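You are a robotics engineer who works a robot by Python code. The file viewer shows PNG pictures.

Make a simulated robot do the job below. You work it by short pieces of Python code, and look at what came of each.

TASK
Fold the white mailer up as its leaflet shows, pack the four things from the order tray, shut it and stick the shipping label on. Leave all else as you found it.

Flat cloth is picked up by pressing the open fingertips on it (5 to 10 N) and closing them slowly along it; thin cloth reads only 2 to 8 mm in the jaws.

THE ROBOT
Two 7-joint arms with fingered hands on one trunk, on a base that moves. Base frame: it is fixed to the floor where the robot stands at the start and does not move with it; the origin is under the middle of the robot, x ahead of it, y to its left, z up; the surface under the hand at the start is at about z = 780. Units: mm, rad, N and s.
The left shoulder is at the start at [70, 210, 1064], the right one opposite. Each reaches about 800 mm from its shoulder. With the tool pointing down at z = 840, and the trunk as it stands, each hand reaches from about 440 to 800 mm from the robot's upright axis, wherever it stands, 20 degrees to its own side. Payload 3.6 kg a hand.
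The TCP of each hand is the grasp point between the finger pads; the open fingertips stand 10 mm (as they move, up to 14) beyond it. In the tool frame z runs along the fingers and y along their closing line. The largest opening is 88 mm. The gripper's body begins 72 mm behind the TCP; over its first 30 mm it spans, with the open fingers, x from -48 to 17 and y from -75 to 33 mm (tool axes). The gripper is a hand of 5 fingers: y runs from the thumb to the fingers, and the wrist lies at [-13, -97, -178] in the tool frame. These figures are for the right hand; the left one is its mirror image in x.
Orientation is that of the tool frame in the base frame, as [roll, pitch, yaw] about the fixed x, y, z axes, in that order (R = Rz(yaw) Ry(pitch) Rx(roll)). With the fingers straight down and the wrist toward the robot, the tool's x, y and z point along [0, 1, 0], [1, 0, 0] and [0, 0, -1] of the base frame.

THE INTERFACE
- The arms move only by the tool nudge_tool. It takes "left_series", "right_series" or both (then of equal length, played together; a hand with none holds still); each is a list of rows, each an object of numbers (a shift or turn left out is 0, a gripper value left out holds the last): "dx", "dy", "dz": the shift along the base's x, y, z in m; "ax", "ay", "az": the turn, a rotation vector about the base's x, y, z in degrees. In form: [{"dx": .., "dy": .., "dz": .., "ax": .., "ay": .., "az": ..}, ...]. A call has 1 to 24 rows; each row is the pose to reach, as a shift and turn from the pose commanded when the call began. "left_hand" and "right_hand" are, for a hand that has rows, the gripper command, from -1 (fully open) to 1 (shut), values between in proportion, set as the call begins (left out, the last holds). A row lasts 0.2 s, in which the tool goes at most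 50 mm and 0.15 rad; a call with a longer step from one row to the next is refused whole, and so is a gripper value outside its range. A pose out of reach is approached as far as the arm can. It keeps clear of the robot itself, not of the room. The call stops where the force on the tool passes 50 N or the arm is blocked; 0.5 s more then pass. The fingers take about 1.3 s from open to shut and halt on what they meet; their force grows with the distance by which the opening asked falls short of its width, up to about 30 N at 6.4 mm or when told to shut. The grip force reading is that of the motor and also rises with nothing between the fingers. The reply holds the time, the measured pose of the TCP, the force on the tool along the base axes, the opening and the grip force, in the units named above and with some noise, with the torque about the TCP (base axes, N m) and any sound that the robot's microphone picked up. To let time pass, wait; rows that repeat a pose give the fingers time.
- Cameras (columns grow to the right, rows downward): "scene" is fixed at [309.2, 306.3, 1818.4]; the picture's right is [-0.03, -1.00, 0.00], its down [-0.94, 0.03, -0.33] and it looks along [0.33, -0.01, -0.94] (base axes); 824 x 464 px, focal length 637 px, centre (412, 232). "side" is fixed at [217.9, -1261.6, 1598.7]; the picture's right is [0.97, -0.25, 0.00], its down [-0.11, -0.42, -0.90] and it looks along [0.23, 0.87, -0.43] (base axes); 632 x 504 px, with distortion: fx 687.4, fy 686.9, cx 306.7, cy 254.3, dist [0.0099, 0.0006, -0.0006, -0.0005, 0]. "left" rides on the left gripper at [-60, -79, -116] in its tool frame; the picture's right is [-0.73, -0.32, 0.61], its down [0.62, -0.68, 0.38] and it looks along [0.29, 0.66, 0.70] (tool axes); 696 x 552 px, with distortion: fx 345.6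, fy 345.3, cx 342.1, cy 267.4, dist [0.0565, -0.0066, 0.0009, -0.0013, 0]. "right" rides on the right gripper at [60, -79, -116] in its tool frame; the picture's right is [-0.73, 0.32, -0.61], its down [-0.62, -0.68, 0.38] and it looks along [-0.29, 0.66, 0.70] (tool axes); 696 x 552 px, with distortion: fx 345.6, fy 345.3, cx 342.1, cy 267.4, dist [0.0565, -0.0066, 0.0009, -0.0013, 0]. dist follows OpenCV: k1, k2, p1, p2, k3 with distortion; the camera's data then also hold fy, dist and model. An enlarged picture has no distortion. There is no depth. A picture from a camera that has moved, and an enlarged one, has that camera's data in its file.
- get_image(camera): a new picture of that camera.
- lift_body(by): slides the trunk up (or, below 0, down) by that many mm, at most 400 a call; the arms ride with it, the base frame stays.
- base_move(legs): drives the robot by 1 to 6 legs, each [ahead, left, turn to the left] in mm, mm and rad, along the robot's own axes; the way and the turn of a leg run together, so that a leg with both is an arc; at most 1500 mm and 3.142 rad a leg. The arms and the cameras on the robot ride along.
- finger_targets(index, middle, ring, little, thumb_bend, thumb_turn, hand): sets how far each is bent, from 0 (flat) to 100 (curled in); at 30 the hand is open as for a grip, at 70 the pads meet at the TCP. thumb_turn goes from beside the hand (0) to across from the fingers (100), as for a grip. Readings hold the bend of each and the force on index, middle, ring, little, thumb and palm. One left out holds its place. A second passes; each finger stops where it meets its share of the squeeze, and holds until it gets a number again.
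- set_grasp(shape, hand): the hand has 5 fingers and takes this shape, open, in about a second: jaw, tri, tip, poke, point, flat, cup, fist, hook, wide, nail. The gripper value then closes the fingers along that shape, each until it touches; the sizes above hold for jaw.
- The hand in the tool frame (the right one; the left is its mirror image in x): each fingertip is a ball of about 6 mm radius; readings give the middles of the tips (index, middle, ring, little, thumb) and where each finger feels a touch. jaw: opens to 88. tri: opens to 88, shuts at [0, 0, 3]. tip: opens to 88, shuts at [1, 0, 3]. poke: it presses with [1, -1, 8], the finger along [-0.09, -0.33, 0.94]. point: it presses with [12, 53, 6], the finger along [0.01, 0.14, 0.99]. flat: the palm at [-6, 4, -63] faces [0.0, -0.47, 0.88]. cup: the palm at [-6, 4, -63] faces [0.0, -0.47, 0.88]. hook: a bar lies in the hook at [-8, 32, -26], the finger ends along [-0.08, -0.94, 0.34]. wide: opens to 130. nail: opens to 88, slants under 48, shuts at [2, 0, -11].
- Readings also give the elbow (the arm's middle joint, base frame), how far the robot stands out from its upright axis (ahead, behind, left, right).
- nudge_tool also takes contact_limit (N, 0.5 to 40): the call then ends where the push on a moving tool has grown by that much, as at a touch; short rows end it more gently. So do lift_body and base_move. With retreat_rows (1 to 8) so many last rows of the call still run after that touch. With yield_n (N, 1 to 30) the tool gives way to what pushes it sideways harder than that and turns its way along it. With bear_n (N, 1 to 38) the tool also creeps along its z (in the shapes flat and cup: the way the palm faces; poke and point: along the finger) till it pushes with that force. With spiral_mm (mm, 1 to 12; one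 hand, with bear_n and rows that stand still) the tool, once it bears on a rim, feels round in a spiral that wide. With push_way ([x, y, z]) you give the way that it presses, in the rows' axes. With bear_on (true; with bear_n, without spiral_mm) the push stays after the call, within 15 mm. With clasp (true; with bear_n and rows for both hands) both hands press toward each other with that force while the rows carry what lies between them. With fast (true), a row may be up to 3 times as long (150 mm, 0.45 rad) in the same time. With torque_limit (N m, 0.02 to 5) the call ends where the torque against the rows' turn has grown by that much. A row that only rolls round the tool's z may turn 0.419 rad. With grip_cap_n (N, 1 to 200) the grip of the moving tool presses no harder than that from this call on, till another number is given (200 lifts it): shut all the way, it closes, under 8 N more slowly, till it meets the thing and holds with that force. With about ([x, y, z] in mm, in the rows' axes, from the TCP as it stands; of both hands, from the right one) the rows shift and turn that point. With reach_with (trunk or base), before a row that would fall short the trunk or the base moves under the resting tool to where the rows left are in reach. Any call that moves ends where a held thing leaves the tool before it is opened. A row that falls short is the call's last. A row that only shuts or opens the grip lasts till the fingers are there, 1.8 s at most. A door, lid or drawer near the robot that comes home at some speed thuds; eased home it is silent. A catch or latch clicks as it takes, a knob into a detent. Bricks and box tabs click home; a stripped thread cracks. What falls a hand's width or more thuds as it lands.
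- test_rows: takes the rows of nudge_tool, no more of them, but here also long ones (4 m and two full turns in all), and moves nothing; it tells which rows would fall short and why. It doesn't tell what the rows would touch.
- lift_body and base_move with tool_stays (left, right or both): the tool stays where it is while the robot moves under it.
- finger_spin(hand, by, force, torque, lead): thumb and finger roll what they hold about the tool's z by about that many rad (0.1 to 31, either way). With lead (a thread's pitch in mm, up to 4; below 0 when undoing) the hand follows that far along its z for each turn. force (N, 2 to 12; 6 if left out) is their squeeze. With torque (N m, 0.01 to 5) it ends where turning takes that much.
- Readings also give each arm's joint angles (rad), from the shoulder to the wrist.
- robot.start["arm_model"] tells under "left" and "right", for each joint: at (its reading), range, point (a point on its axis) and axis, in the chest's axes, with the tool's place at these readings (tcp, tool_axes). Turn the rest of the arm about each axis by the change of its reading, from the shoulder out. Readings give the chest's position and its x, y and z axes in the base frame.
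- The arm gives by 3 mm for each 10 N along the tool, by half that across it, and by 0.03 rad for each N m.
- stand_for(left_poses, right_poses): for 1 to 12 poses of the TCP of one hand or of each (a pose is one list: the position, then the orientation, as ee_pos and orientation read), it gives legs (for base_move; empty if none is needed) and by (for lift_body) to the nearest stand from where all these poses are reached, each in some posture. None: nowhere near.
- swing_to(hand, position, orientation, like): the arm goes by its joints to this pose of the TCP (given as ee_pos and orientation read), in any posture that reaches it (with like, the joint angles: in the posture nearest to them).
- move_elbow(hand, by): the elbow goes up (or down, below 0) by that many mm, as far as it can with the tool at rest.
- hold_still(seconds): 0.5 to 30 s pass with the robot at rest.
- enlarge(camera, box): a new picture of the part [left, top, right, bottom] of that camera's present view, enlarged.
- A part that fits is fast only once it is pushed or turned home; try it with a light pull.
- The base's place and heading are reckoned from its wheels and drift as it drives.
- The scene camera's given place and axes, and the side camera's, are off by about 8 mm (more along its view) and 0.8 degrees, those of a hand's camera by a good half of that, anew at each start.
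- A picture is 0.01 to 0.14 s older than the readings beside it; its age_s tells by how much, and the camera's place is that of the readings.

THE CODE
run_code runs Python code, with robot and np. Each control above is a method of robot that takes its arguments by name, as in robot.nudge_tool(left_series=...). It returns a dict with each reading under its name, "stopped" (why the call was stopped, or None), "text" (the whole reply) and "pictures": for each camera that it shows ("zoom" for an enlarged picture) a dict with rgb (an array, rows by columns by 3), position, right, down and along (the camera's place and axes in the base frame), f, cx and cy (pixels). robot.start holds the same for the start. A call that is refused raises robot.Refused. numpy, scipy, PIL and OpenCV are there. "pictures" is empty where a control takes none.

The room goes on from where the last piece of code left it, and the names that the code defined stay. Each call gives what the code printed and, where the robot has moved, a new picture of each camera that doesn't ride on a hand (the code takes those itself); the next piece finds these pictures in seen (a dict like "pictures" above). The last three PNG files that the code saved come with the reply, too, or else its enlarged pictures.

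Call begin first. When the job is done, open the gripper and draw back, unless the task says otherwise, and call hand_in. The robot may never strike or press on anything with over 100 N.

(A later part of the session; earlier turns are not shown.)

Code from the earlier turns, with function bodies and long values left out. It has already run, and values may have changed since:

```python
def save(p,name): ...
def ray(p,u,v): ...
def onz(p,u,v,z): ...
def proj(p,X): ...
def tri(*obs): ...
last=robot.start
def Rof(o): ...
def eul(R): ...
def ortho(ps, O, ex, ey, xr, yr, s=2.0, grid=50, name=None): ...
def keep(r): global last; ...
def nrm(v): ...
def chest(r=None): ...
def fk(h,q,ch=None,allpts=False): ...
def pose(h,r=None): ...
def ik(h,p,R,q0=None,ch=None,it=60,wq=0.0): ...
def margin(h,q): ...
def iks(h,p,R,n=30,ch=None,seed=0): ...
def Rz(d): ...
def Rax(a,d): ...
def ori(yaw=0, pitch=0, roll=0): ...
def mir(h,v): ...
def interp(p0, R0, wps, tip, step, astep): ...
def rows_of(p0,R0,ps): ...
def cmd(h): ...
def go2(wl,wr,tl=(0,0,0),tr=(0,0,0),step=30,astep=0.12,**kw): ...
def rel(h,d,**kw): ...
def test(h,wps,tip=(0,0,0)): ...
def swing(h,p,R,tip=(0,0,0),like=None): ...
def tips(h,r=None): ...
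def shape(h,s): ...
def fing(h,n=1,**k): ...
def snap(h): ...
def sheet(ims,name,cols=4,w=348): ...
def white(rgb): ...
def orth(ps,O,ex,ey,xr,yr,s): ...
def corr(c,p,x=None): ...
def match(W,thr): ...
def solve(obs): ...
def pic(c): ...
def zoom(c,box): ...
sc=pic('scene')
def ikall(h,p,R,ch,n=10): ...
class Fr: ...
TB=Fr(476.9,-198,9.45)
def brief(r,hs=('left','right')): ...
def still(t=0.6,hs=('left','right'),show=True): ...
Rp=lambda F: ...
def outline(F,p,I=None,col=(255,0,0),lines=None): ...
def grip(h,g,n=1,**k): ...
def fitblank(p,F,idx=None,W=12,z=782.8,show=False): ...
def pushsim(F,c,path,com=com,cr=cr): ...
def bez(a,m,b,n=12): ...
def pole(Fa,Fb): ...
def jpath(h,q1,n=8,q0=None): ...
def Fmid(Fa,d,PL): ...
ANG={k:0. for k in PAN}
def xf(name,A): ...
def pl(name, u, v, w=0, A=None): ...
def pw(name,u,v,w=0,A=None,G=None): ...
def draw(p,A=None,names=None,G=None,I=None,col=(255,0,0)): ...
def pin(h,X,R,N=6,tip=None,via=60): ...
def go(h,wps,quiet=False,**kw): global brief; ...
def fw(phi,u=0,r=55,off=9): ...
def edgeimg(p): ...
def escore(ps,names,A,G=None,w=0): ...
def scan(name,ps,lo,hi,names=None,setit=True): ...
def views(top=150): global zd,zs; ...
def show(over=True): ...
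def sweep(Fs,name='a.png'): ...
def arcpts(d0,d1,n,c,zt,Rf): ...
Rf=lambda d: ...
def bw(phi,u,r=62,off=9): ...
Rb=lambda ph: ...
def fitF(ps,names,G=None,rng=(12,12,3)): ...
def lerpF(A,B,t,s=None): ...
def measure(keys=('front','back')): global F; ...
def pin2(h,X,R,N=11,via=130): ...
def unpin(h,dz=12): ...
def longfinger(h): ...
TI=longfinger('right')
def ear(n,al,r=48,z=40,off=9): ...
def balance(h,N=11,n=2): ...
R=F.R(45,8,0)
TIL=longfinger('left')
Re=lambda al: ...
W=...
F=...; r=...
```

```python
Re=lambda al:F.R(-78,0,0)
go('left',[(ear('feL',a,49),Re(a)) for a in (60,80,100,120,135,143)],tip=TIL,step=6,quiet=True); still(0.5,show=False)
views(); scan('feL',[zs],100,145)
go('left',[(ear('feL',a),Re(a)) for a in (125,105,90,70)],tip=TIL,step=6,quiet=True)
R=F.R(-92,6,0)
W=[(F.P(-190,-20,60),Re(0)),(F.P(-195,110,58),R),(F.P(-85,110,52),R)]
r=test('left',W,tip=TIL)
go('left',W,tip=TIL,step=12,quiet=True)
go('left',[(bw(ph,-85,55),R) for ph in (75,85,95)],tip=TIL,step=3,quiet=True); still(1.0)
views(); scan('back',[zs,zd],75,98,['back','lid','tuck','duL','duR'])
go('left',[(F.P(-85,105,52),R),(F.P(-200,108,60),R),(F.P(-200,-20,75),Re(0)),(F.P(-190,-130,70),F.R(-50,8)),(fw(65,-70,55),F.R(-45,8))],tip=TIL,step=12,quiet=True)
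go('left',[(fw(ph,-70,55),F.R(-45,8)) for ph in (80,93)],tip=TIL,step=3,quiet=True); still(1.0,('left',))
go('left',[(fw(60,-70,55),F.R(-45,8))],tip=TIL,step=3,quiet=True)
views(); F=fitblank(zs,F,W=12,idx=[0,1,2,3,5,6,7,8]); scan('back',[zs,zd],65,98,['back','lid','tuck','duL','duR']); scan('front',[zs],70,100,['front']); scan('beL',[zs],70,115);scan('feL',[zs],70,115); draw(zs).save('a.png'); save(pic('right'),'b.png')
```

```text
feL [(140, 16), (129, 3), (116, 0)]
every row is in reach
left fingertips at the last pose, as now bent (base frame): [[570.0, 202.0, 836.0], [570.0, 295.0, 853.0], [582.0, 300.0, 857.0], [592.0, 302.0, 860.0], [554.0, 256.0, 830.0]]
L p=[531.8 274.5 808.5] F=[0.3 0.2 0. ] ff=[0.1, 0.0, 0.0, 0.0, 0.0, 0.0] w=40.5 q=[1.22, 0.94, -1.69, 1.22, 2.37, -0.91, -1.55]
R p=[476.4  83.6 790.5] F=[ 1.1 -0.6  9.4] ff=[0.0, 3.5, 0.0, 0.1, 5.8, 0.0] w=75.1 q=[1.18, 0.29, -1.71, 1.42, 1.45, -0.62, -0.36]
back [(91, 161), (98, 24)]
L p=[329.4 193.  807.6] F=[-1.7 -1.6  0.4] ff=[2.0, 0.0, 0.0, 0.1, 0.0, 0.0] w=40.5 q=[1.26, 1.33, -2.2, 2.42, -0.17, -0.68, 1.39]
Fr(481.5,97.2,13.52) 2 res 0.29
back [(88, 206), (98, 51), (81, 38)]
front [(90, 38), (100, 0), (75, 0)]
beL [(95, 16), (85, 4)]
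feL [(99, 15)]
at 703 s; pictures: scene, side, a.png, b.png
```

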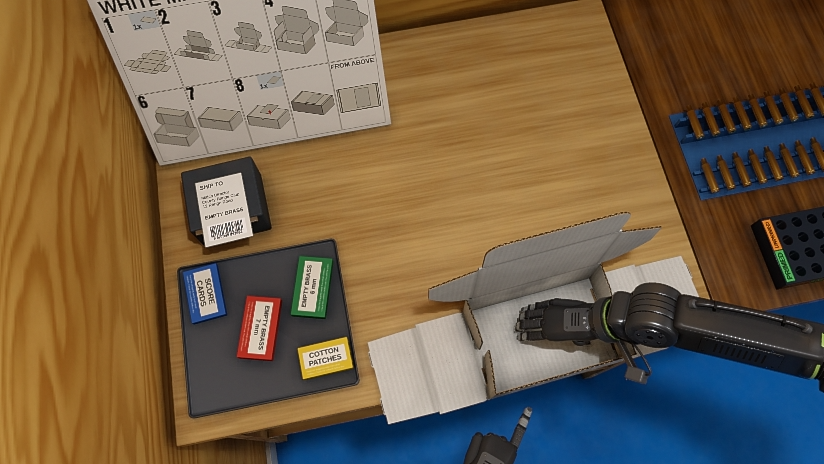

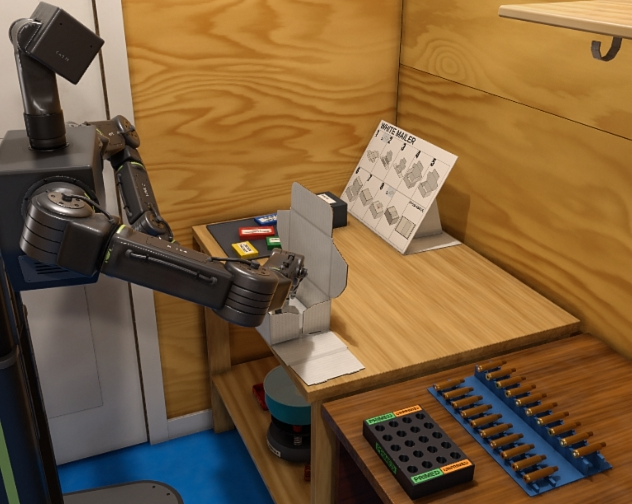

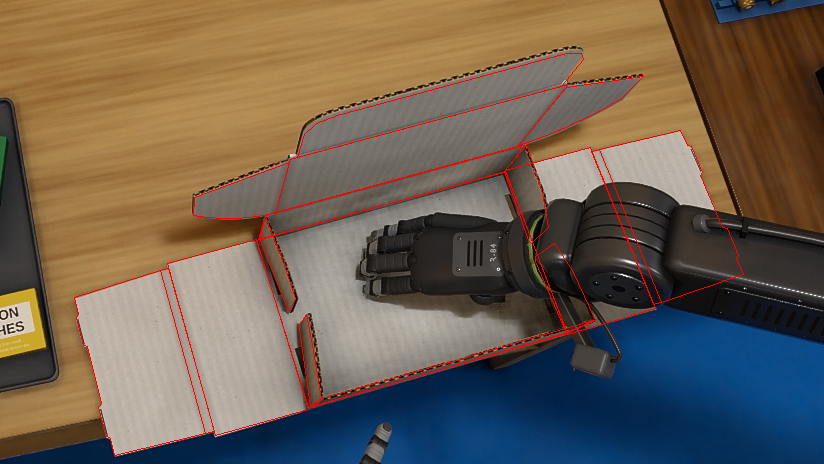

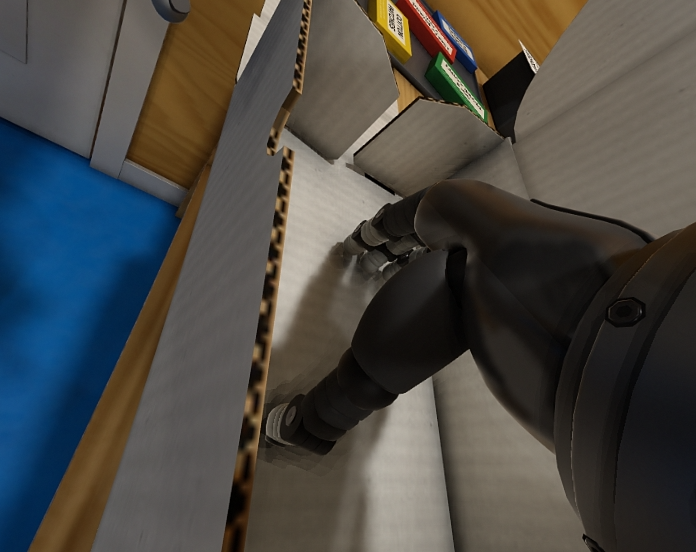

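```python
def sw(n,phi,v,r=62,off=9):
    s=1 if n=='R' else -1; return pw('si'+n,s*(113+r),v,-off,{'si'+n:phi})
R0_=F.R(-35,26,0)
print(TB.L(F.P(-175,-60)))
W=[(F.P(-185,-125,40),F.R(-45,15)),(F.P(-200,-105,-28),R0_),(F.P(-175,-62,-28),R0_),(sw('L',0,-62),R0_),(sw('L',15,-62),R0_),(sw('L',28,-60),R0_),(sw('L',40,-45),F.R(-50,20)),(sw('L',55,-25),F.R(-65,12)),(sw('L',70,-10),F.R(-75,8))]
r=test('left',W,tip=TIL)
if 'every row' in r['text']:
    go('left',W[:3],tip=TIL,step=10,quiet=True); print(TB.L(tips('left')))
    go('left',W[3:6],tip=TIL,step=4,quiet=True); r=still(); print(r.get('left_touch'))
    views(); scan('siL',[zs],10,50,['siL','inL']); show()
```

```text
[-460.7  -19.2    0. ]
every row is in reach
left fingertips at the last pose, as now bent (base frame): [[439.0, 233.0, 838.0], [412.0, 320.0, 853.0], [422.0, 329.0, 857.0], [431.0, 334.0, 860.0], [409.0, 278.0, 831.0]]
[[-461.5  -21.1  -25.9]
 [-523.4  -87.6  -40.2]
 [-536.1  -85.6  -37. ]
 [-546.8  -80.2  -32.9]
 [-482.7  -65.2  -49.4]]
L p=[327.4 281.1 747.9] F=[-0.1  0.1 -1.5] ff=[1.8, 0.0, 0.1, 0.0, 0.0, 0.0] w=36.1 q=[0.73, 1.4, -2.0, 2.07, -1.29, -0.78, 2.36]
R p=[476.1  83.9 790.7] F=[-0.4 -0.1 10.4] ff=[0.0, 2.6, 0.0, 0.0, 7.9, 0.1] w=75.4 q=[1.19, 0.29, -1.71, 1.42, 1.45, -0.64, -0.35]
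[[-10.4, 69.1, -31.0], None, None, None, None]
siL [(22, 60), (50, -26)]
at 715 s; pictures: scene, side, a.png, b.png
```

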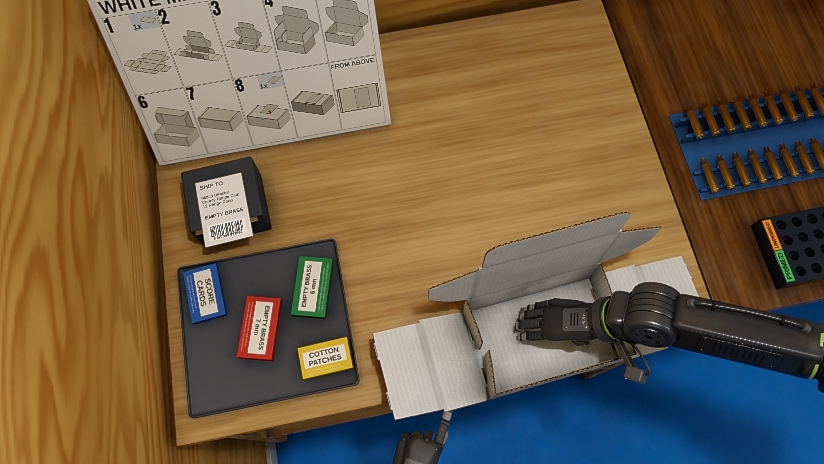

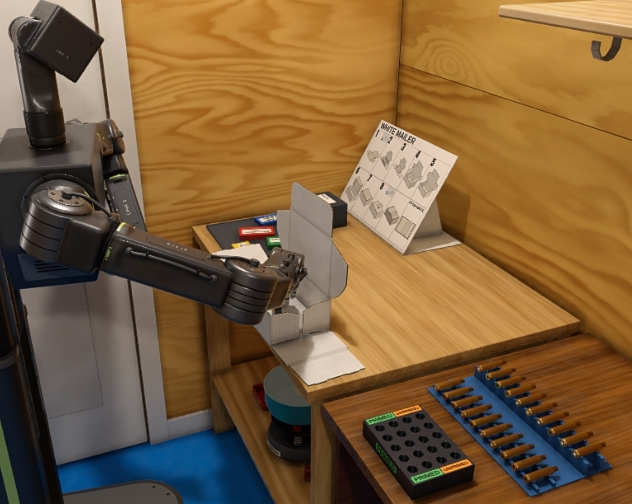

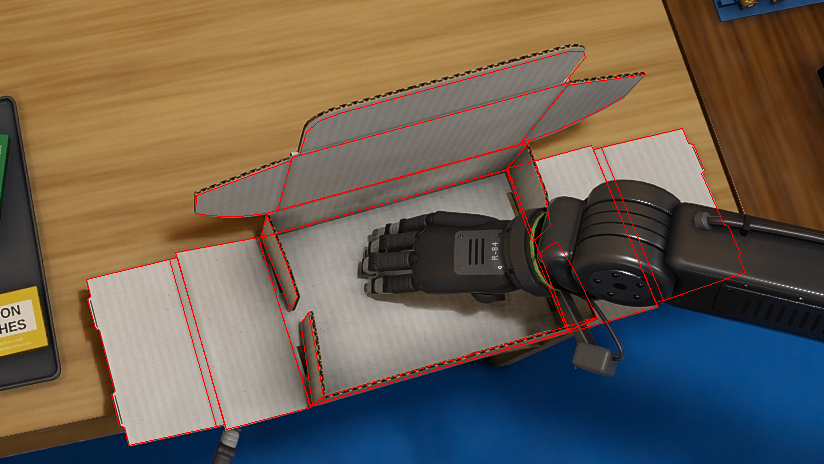

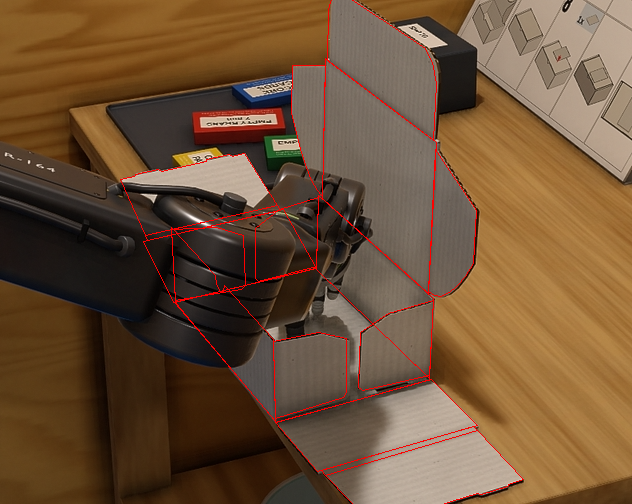

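```python
go('left',W[6:],tip=TIL,step=4,astep=0.05,quiet=True); r=still(); print(r.get('left_touch'))
R=F.R(-80,8)
go('left',[(sw('L',p,-5),R) for p in (78,86,94)],tip=TIL,step=3,quiet=True); r=still(); print(r.get('left_touch'))
views(); scan('siL',[zs,zd],70,105,['siL','inL']); show(); save(pic('right'),'c.png')
```

```text
L p=[411.8 306.2 805.7] F=[-0.8  1.1 -0.4] ff=[1.3, 0.0, 0.1, 0.1, 0.0, 0.0] w=39.6 q=[-0.01, 1.23, -0.37, 1.83, -1.32, 0.78, 2.07]
R p=[476.4  83.9 790.5] F=[-0.3 -1.2 10.2] ff=[0.1, 4.2, 0.1, 0.0, 6.2, 0.0] w=74.8 q=[1.19, 0.29, -1.7, 1.43, 1.45, -0.64, -0.35]
[[-10.2, 87.1, -20.1], None, None, None, None]
L p=[428.9 284.9 813.6] F=[0.2 6.6 0.7] ff=[6.3, 0.0, 0.0, 0.0, 0.0, 0.0] w=39.1 q=[0.14, 1.14, -0.44, 1.79, -1.38, 0.91, 2.09]
R p=[476.6  82.  789.7] F=[ 0.4 -3.  10.4] ff=[0.1, 6.9, 0.0, 0.0, 4.1, 0.1] w=75.7 q=[1.19, 0.29, -1.7, 1.43, 1.45, -0.64, -0.35]
[[-13.9, 86.8, -18.4], None, None, None, None]
siL [(83, 45), (92, 36), (102, 23)]
at 728 s; pictures: scene, side, a.png, b.png, c.png
```

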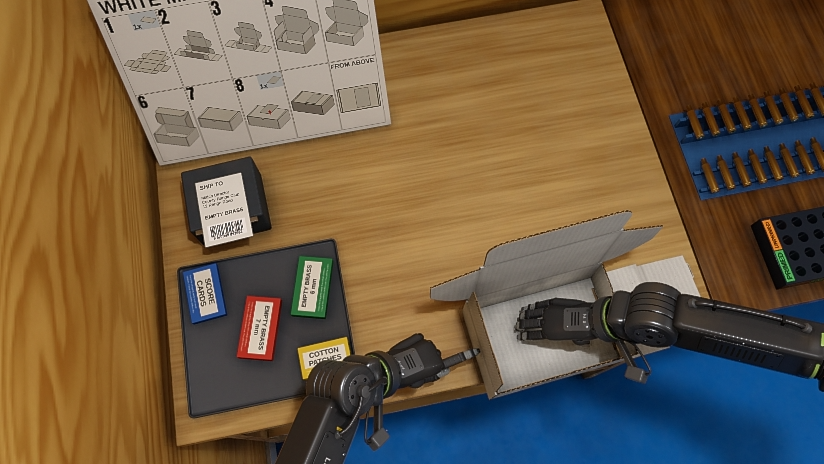

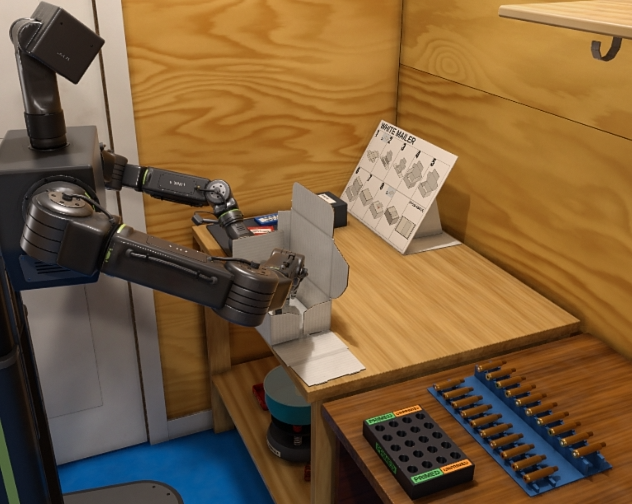

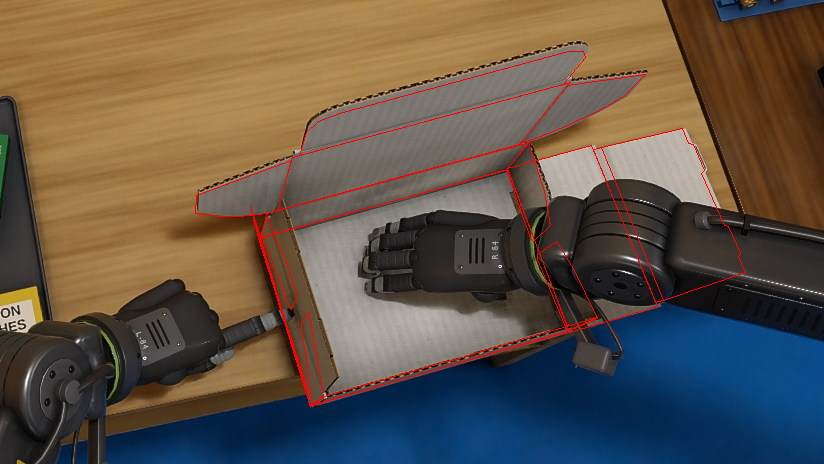

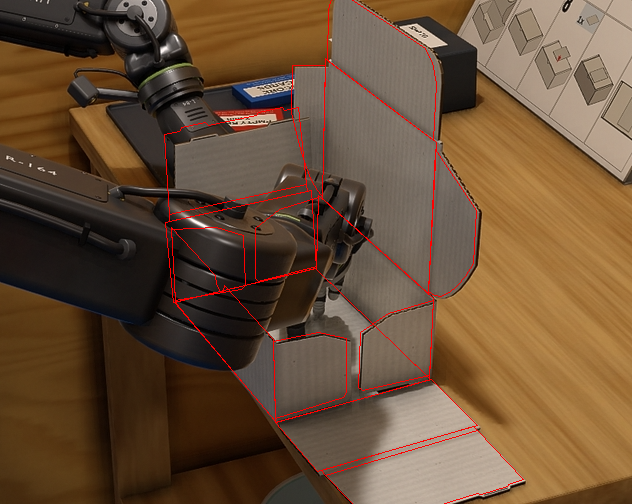

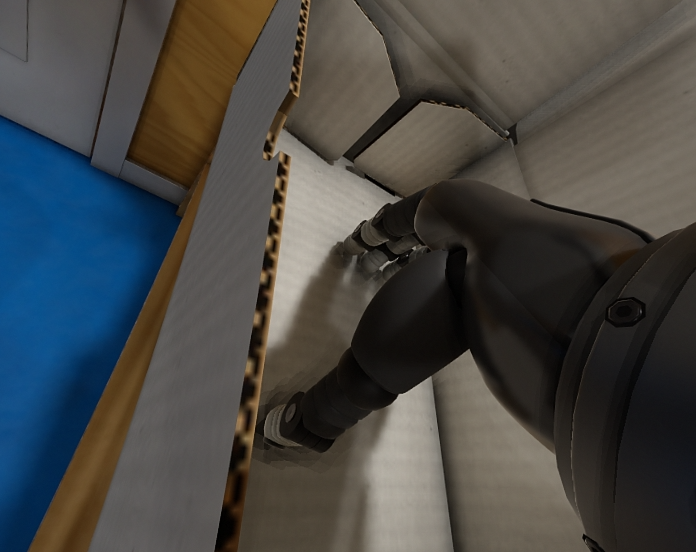

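```python
go('left',[(sw('L',p,-5),R) for p in (80,65,50)],tip=TIL,step=5,quiet=True)
go('left',[(F.P(-200,-10,90),R),(F.P(-215,-10,170),F.R(-80,0))],tip=TIL,step=12,quiet=True)
shape('left','jaw'); shape('left','jaw'); r=grip('left',-1); print(r['left_fingertips'])
unpin('right',10); grip('right',-0.15); r=grip('right',-0.15); print(r['right_fingertips'])
pin2('right',F.P(48,-8),F.R(70,1.5),N=9,via=18); balance('right',9)
views(); F=fitblank(zs,F,W=12,idx=[0,1,2,3,7,8]); scan('siL',[zs,zd],45,90,['siL','inL']); scan('back',[zs,zd],65,98,['back','lid','tuck','duL','duR']); scan('front',[zs],70,100,['front']); show()
TML=np.array(last['left_fingertips'][1]); RL=F.R(-90,0)
def roll(n,psi,r=50,v=0,off=9,si=90):
    s=1 if n=='R' else -1; return pw('in'+n,s*(199+r),v,-off,{'si'+n:si,'sp'+n:min(psi,90),'in'+n:max(0,psi-90)})
for psi in (0,30,60,90,120,140,180): print(psi,F.L(roll('L',psi)))
test('left',[(F.P(-190,0,135),RL)]+[(roll('L',p),RL) for p in (0,45,90,135)],tip=TML)
```

```text
[[-5.6, 49.1, 2.0], [8.4, 49.2, 3.9], [22.8, 49.4, -0.6], [36.4, 48.0, -16.2], [0.7, -50.1, 0.4]]
[[5.4, 31.2, 3.3], [-8.3, 31.6, 3.3], [-21.9, 32.4, 0.4], [-36.4, 33.2, -9.5], [0.1, -31.2, 2.7]]
R p=[485.9  48.3 792.7] F=[-0.2  0.5  8.1] ff=[0.0, 0.0, 0.0, 0.0, 8.6, 0.0] w=49.8 q=[1.19, 0.38, -1.66, 1.46, 1.54, -0.69, -0.49]
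R p=[485.1  48.6 793.5] F=[-0.5  0.9  8.2] ff=[1.9, 0.0, 0.0, 0.1, 5.6, 0.0] w=44.5 q=[1.19, 0.37, -1.66, 1.45, 1.53, -0.7, -0.47]
fit failed
siL [(64, 80), (86, 9), (56, 5)]
back [(87, 197), (97, 49), (80, 43)]
front [(90, 44), (100, 1)]
0 [-122.    0.  136.]
30 [-92.3  -0.  132.9]
60 [-68.1   0.  115.3]
90 [-56.   0.  88.]
120 [-58.2  -0.   61.8]
140 [-67.    0.   46.5]
180 [-97.  -0.  29.]
every row is in reach
left fingertips at the last pose, as now bent (base frame): [[454.0, 155.0, 835.0], [467.0, 159.0, 833.0], [481.0, 161.0, 837.0], [493.0, 166.0, 853.0], [436.0, 253.0, 836.0]]
at 750 s; pictures: scene, side, a.png, b.png
```

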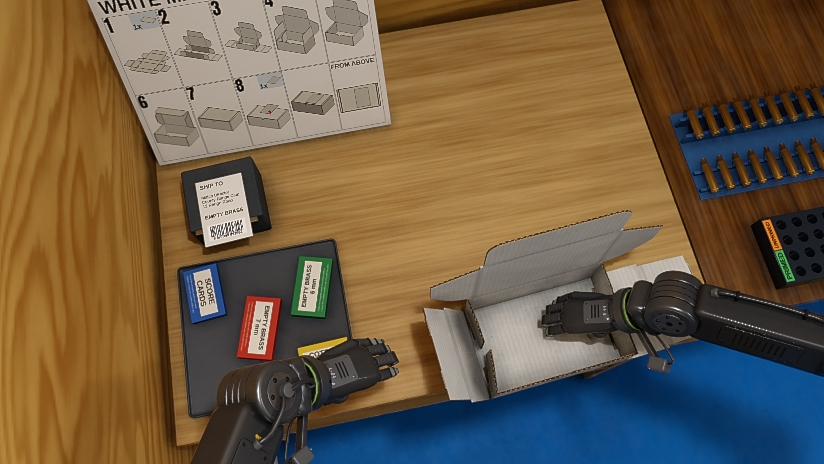

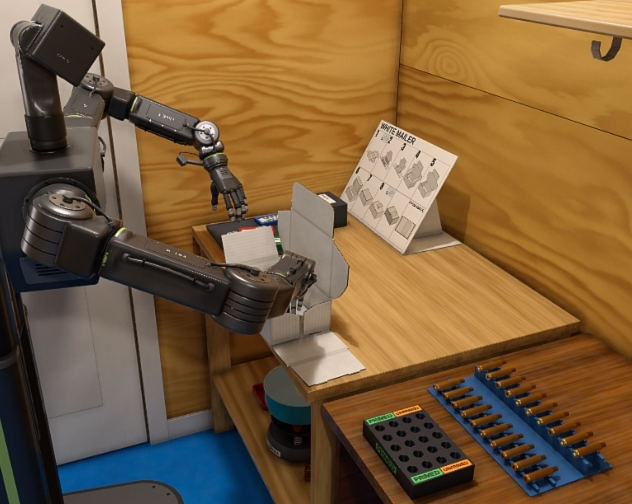

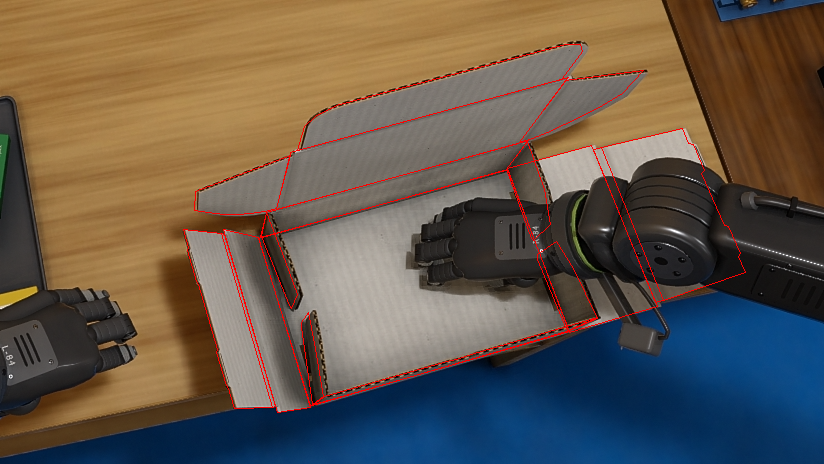

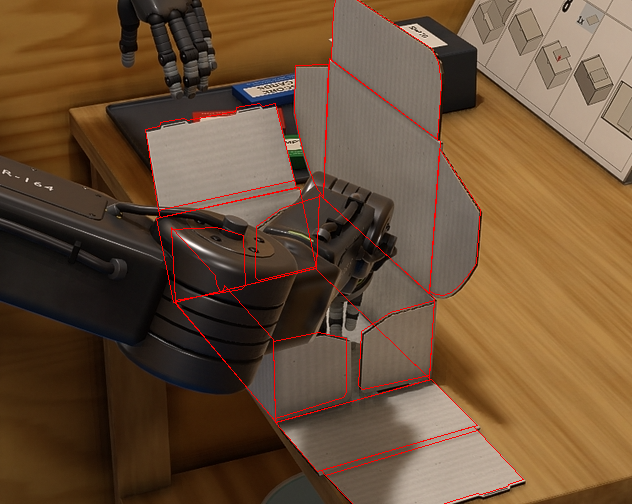

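```python
go('left',[(F.P(-225,0,120),RL)],tip=TML,step=10,quiet=True)
go('left',[(roll('L',0,si=s,off=o),RL) for s,o in ((64,26),(72,18),(80,13),(90,9))]+[(roll('L',p),RL) for p in (10,20,30,45)],tip=TML,step=5,quiet=True); r=still(); print(r.get('left_touch'))
go('left',[(roll('L',p),RL) for p in (60,75,90)],tip=TML,step=5,quiet=True); r=still(); print(r.get('left_touch'))
ANG.update(siL=90,spL=90,inL=0); views(); show(); save(pic('right'),'c.png')
```

```text
L p=[444.2 219.2 914.1] F=[-0.2  2.6  0.9] ff=[0.0, 2.1, 0.0, 0.0, 0.0, 0.1] w=82.2 q=[-0.91, 2.2, 0.44, 1.95, -0.59, 0.5, 1.91]
R p=[484.9  48.2 793.6] F=[-0.4 -1.5  8.1] ff=[0.1, 5.8, 0.0, 0.1, 2.4, 0.1] w=49.7 q=[1.19, 0.37, -1.66, 1.46, 1.52, -0.7, -0.47]
[None, [6.3, 52.0, 9.4], None, None, None]
L p=[450.3 196.6 875.4] F=[-0.6 -0.1  1.5] ff=[0.0, 1.7, 0.1, 0.0, 0.0, 0.0] w=82.9 q=[-1.06, 2.28, 0.5, 1.92, -0.56, 0.39, 1.88]
R p=[484.5  48.1 793.5] F=[-0.7  0.5  9.6] ff=[0.0, 4.8, 0.0, 0.0, 3.6, 0.0] w=49.8 q=[1.19, 0.37, -1.66, 1.46, 1.52, -0.7, -0.46]
[None, [8.2, 53.1, 9.1], None, None, None]
at 767 s; pictures: scene, side, a.png, b.png, c.png
```

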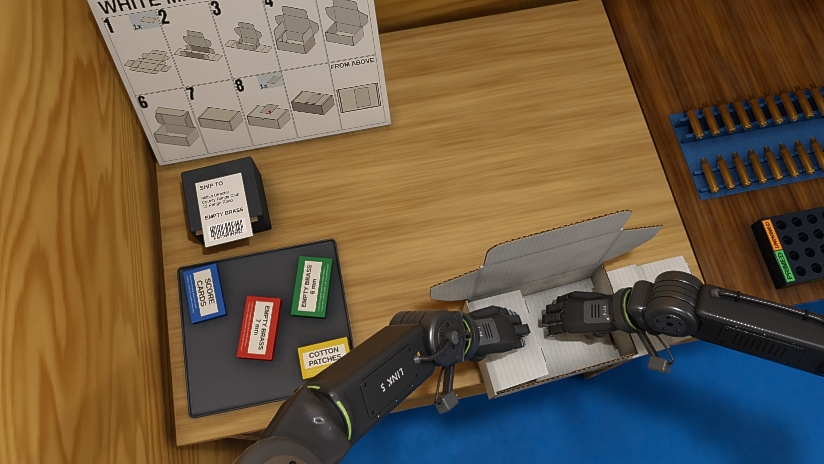

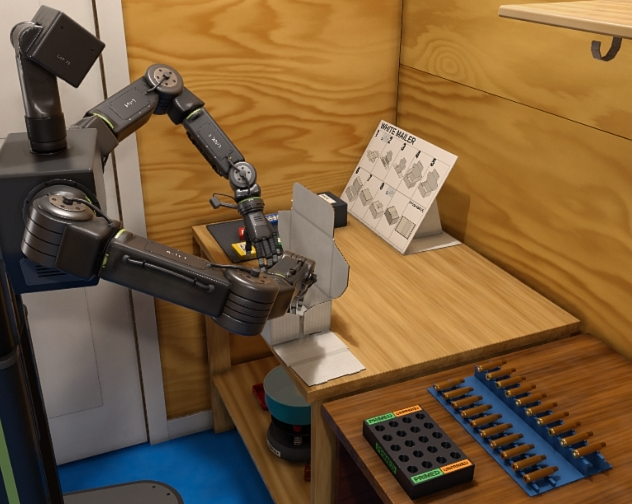

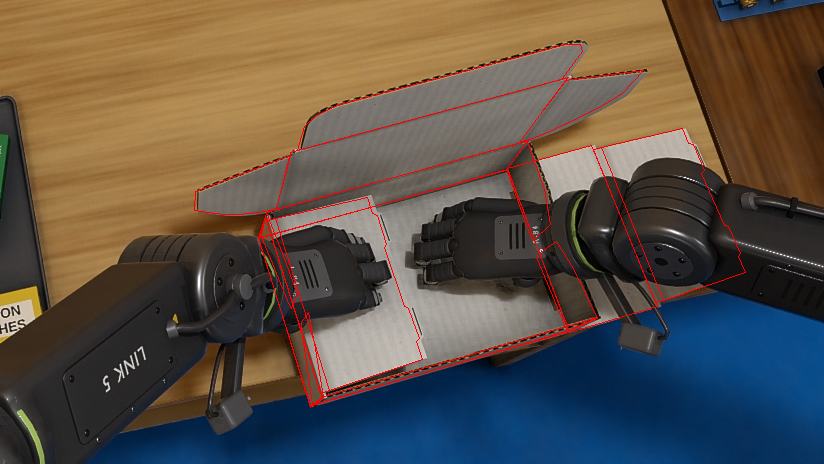

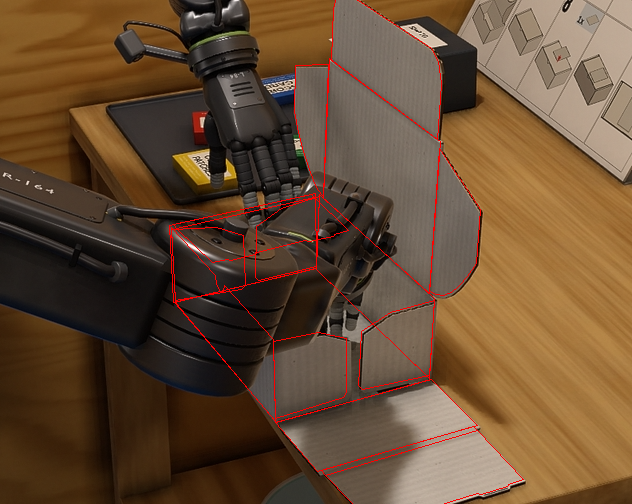

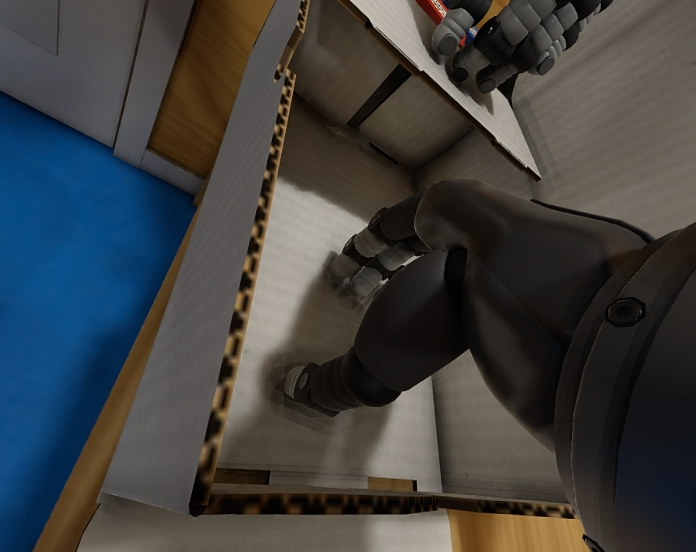

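```python
W=[(roll('L',p),RL) for p in (100,110,120,130)]+[(F.P(-64,0,44),RL),(F.P(-63,0,37),RL)]
r=test('left',W,tip=TML)
if 'every row' in r['text']:
    go('left',W,tip=TML,step=4,quiet=True); r=still(); print(r.get('left_touch'),F.L(tips('left')))
    ANG.update(siL=90,spL=90,inL=48); views(); draw(zs).save('a.png'); save(pic('right'),'c.png')
```

```text
every row is in reach
left fingertips at the last pose, as now bent (base frame): [[454.0, 154.0, 822.0], [468.0, 156.0, 821.0], [481.0, 160.0, 824.0], [494.0, 165.0, 840.0], [436.0, 252.0, 823.0]]
L p=[447.4 202.  825.1] F=[ 0.5 -1.   2.2] ff=[1.6, 0.5, 0.0, 0.0, 0.1, 0.0] w=81.7 q=[-1.16, 2.4, 0.37, 1.83, 0.02, 0.3, 1.28]
R p=[484.6  49.2 793.3] F=[-0.3  2.5 10.5] ff=[0.0, 5.4, 0.0, 0.1, 3.0, 0.0] w=50.6 q=[1.19, 0.36, -1.66, 1.45, 1.52, -0.7, -0.47]
[[-5.0, 45.3, 6.0], [9.2, 46.2, 7.2], None, None, None] [[ -61.9  -14.1   39.1]
 [ -59.5    0.3   39. ]
 [ -60.4   14.    43.2]
 [ -61.9   27.6   58.8]
 [-160.    -7.8   41.6]]
at 772 s; pictures: scene, side, a.png, c.png
```

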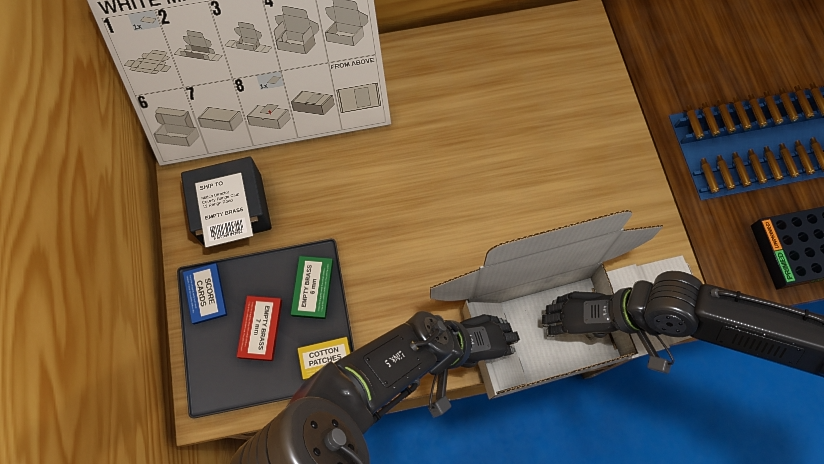

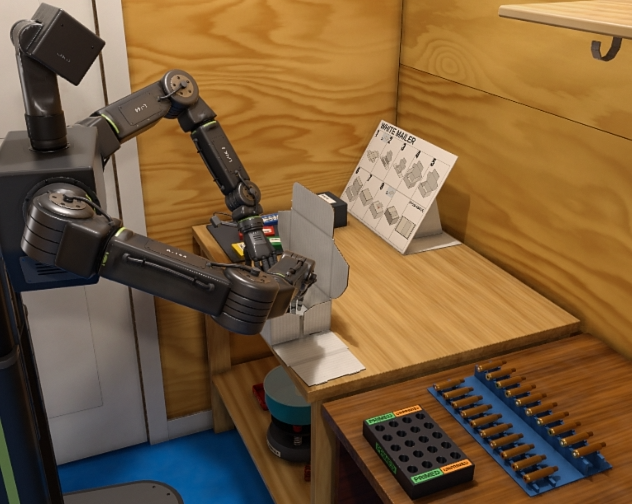

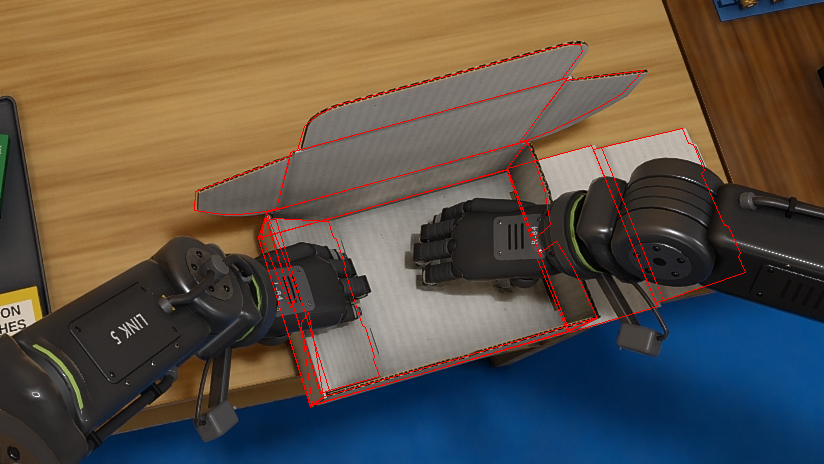

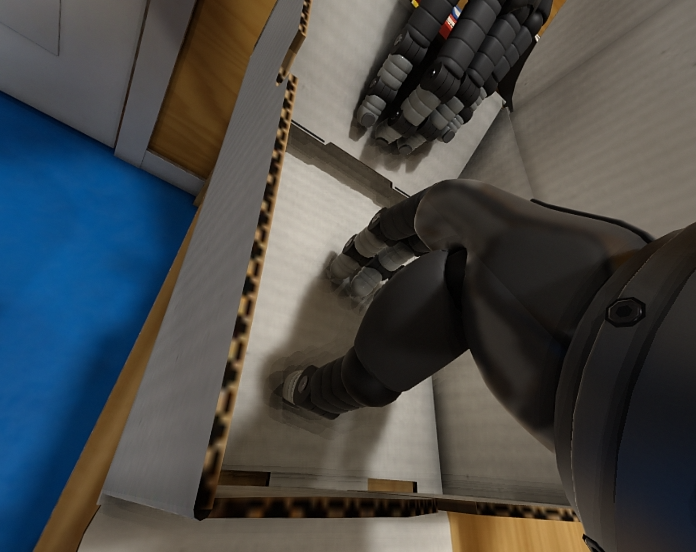

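```python
for g_ in (-0.4,0.1,0.45):
    r=grip('left',g_,grip_cap_n=15); brief(r,('left',)); print(r['left_grasp_force'],F.L(tips('left'))[[0,1,4]].tolist() and F.L(tips('left'))[[0,1,4]].round(0).tolist())
save(pic('right'),'a.png')
r=grip('left',1,grip_cap_n=15); brief(r); print(r['left_grasp_force'],F.L(tips('left'))[[0,1,4]].round(0).tolist(),r.get('left_touch'))
r=still(1.0); save(zoom('right',[250,0,550,238]),'b.png')
```

```text
L p=[446.4 202.5 824.4] F=[ 0.7 -2.4  0.6] ff=[1.4, 0.9, 0.0, 0.1, 0.0, 0.0] w=62.3 q=[-1.16, 2.41, 0.37, 1.83, 0.02, 0.3, 1.28]
0.1 [[-73.0, -14.0, 39.0], [-72.0, -1.0, 39.0], [-147.0, -10.0, 39.0]]
L p=[446.2 202.6 824.2] F=[ 0.6 -2.7 -0.2] ff=[1.5, 1.3, 0.0, 0.0, 0.1, 0.1] w=40.7 q=[-1.16, 2.41, 0.37, 1.83, 0.02, 0.3, 1.28]
0.1 [[-84.0, -15.0, 38.0], [-84.0, -1.0, 38.0], [-137.0, -10.0, 38.0]]
L p=[447.8 201.3 825.5] F=[ 0.8 -3.1 -0.1] ff=[5.1, 3.5, 0.3, 0.3, 6.2, 0.0] w=24.9 q=[-1.16, 2.41, 0.37, 1.83, 0.02, 0.3, 1.28]
7.9 [[-88.0, -14.0, 40.0], [-87.0, 1.0, 38.0], [-117.0, -9.0, 42.0]]
L p=[447.8 201.3 825.5] F=[ 0.9 -3.4  0.8] ff=[6.6, 3.6, 1.8, 1.2, 9.7, 0.0] w=24.1 q=[-1.16, 2.41, 0.37, 1.83, 0.02, 0.3, 1.28]
R p=[484.5  49.  793.1] F=[-0.5  0.9  9.4] ff=[0.0, 6.2, 0.1, 0.1, 2.7, 0.0] w=48.9 q=[1.18, 0.37, -1.65, 1.45, 1.52, -0.7, -0.48]
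15.2 [[-88.0, -14.0, 40.0], [-89.0, 1.0, 40.0], [-117.0, -9.0, 42.0]] [[-5.3, 17.6, 3.8], [10.2, 17.8, 4.7], [22.8, 16.4, 1.9], [35.9, 13.4, -8.9], [-0.5, -3.8, -0.2]]
L p=[447.7 201.4 825.5] F=[ 0.5 -4.1  0.9] ff=[6.7, 3.9, 2.0, 0.9, 9.9, 0.1] w=24.0 q=[-1.16, 2.41, 0.37, 1.83, 0.02, 0.3, 1.28]
R p=[485.7  49.3 791.3] F=[-0.4  1.5  8.6] ff=[0.0, 4.4, 0.0, 0.0, 3.9, 0.0] w=48.9 q=[1.18, 0.36, -1.66, 1.45, 1.52, -0.7, -0.47]
at 780 s; pictures: scene, side, a.png, b.png
```

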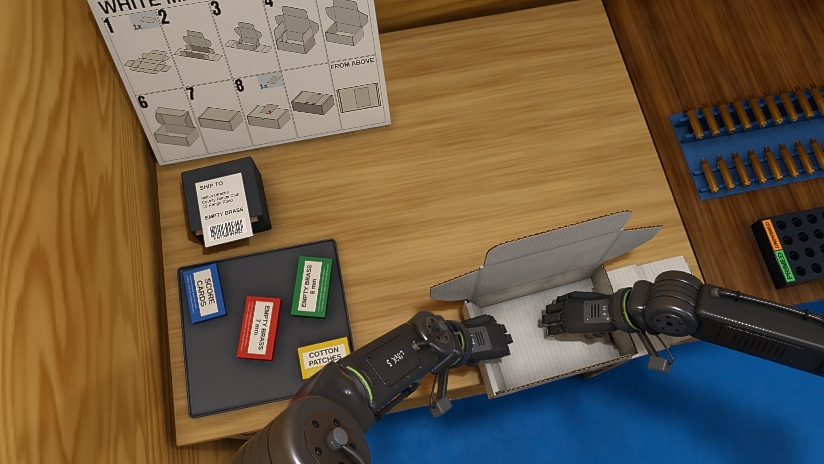

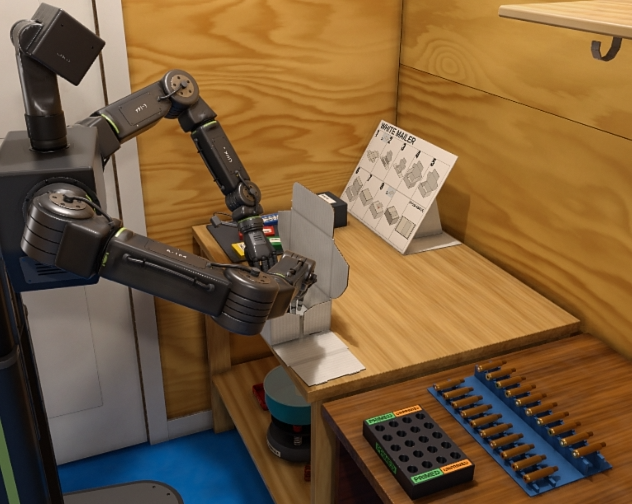

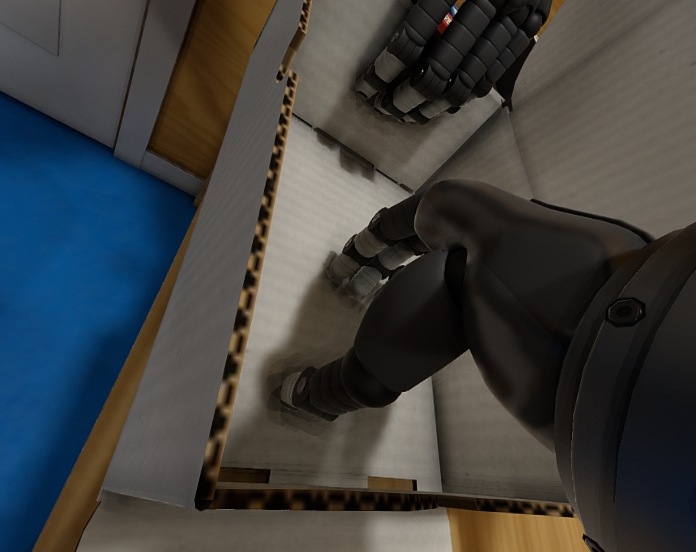

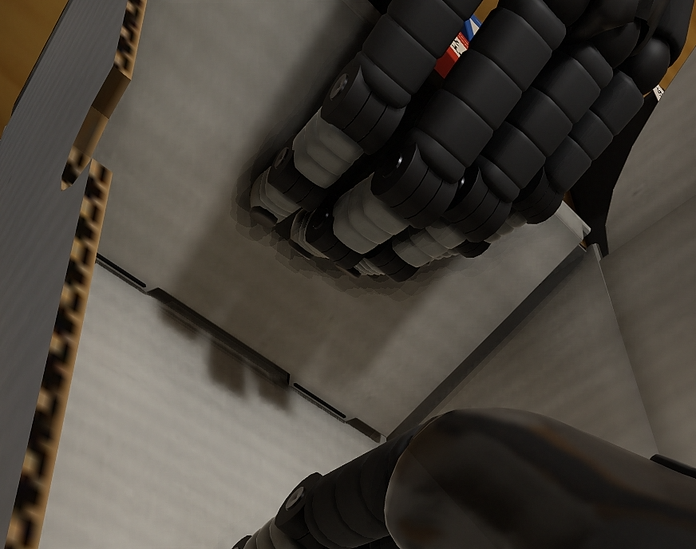

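```python
r=grip('left',0.15)
p,R=cmd('left'); r=test('left',[(F.P(-108,-8.5,27),RL)])
if 'every row' in r['text']:
    go('left',[(F.P(-108,-8.5,27),RL)],step=3,contact_limit=8)
    r=grip('left',1,grip_cap_n=20); brief(r); print(r['left_grasp_force'],F.L(tips('left'))[[0,1,4]].round(0).tolist(),r.get('left_touch'))
    r=still(1.0); save(zoom('right',[250,20,550,258]),'b.png')
```

```text
every row is in reach
left fingertips at the last pose, as now bent (base frame): [[450.0, 172.0, 807.0], [464.0, 175.0, 807.0], [477.0, 179.0, 810.0], [489.0, 182.0, 820.0], [443.0, 223.0, 807.0]]
L p=[446.8 201.  811.9] F=[ 0.6 -1.4  1.1] ff=[0.3, 1.0, 0.0, 0.0, 0.0, 0.0] w=37.0 q=[-1.16, 2.55, 0.23, 1.81, 0.61, 0.34, 0.78]
L p=[447.5 199.9 811. ] F=[ 0.6 -1.2  0.6] ff=[8.7, 4.1, 1.2, 1.1, 16.0, 0.0] w=20.9 q=[-1.16, 2.55, 0.23, 1.81, 0.61, 0.34, 0.77]
R p=[485.   48.1 792.5] F=[-0.5 -0.5  8.7] ff=[0.0, 8.2, 0.0, 0.0, 0.0, 0.0] w=49.9 q=[1.18, 0.37, -1.66, 1.45, 1.52, -0.7, -0.47]
20.3 [[-87.0, -14.0, 25.0], [-86.0, -1.0, 25.0], [-116.0, -9.0, 27.0]] [[-4.4, 18.7, 4.5], [9.0, 18.0, 4.0], [24.0, 16.6, 1.1], [35.8, 14.9, -8.7], [-0.1, -4.7, 1.9]]
L p=[447.5 200.1 810.9] F=[-0.   1.2 -0.1] ff=[8.2, 3.8, 1.1, 1.0, 15.9, 0.0] w=20.9 q=[-1.16, 2.55, 0.23, 1.81, 0.61, 0.34, 0.77]
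R p=[485.   48.1 792.8] F=[-0.1 -0.   9.3] ff=[0.0, 5.0, 0.0, 0.1, 4.2, 0.0] w=51.7 q=[1.18, 0.37, -1.66, 1.45, 1.52, -0.71, -0.47]
at 788 s; pictures: scene, side, b.png
```

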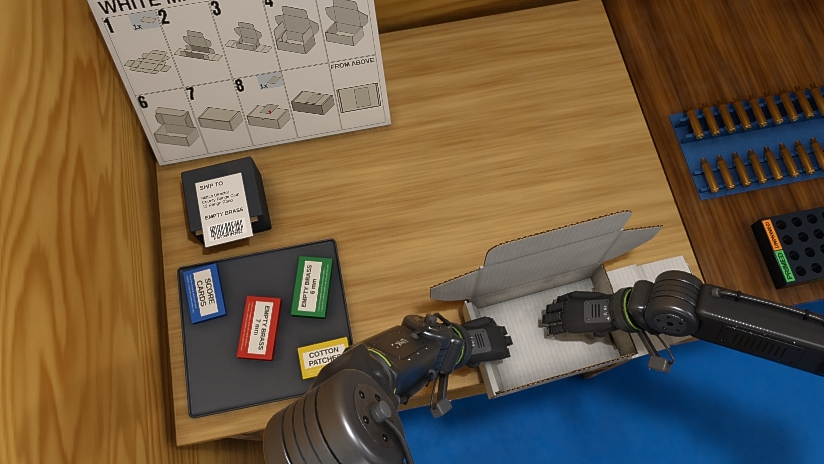

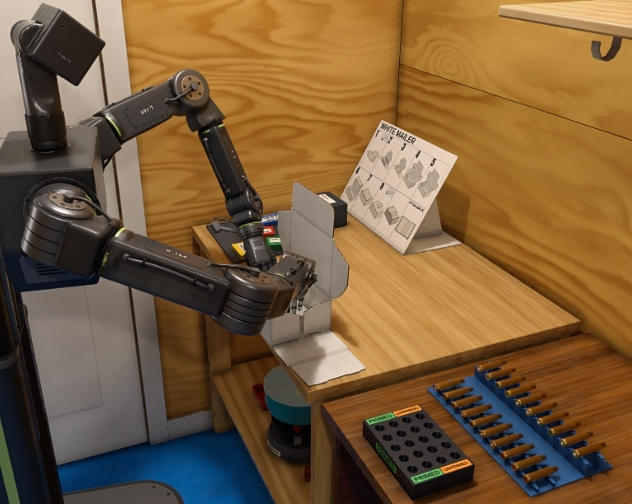

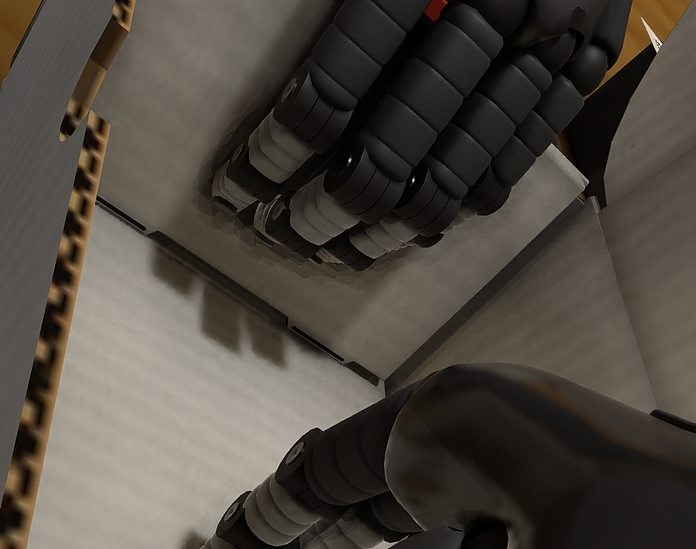

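```python
z=zoom('right',[355,140,471,232]); save(z,'a.png')
z2=zoom('right',[250,20,550,258])
for uv in ((293,327),(345,362),(147,231),(384,383)): print(uv,F.L(onz(z2,*uv,783)))
zl=pic('left'); save(zl,'b.png')
uv=proj(sc,F.P(-105,0,60))[0]; save(zoom('scene',[uv[0]-80,uv[1]-65,uv[0]+80,uv[1]+65]),'c.png')
```

```text
(293, 327) [-86.8  29.4   0.2]
(345, 362) [-86.5  52.    0.2]
(147, 231) [-86.6 -24.8   0.2]
(384, 383) [-88.8  70.4   0.2]
at 788 s; pictures: a.png, b.png, c.png
```

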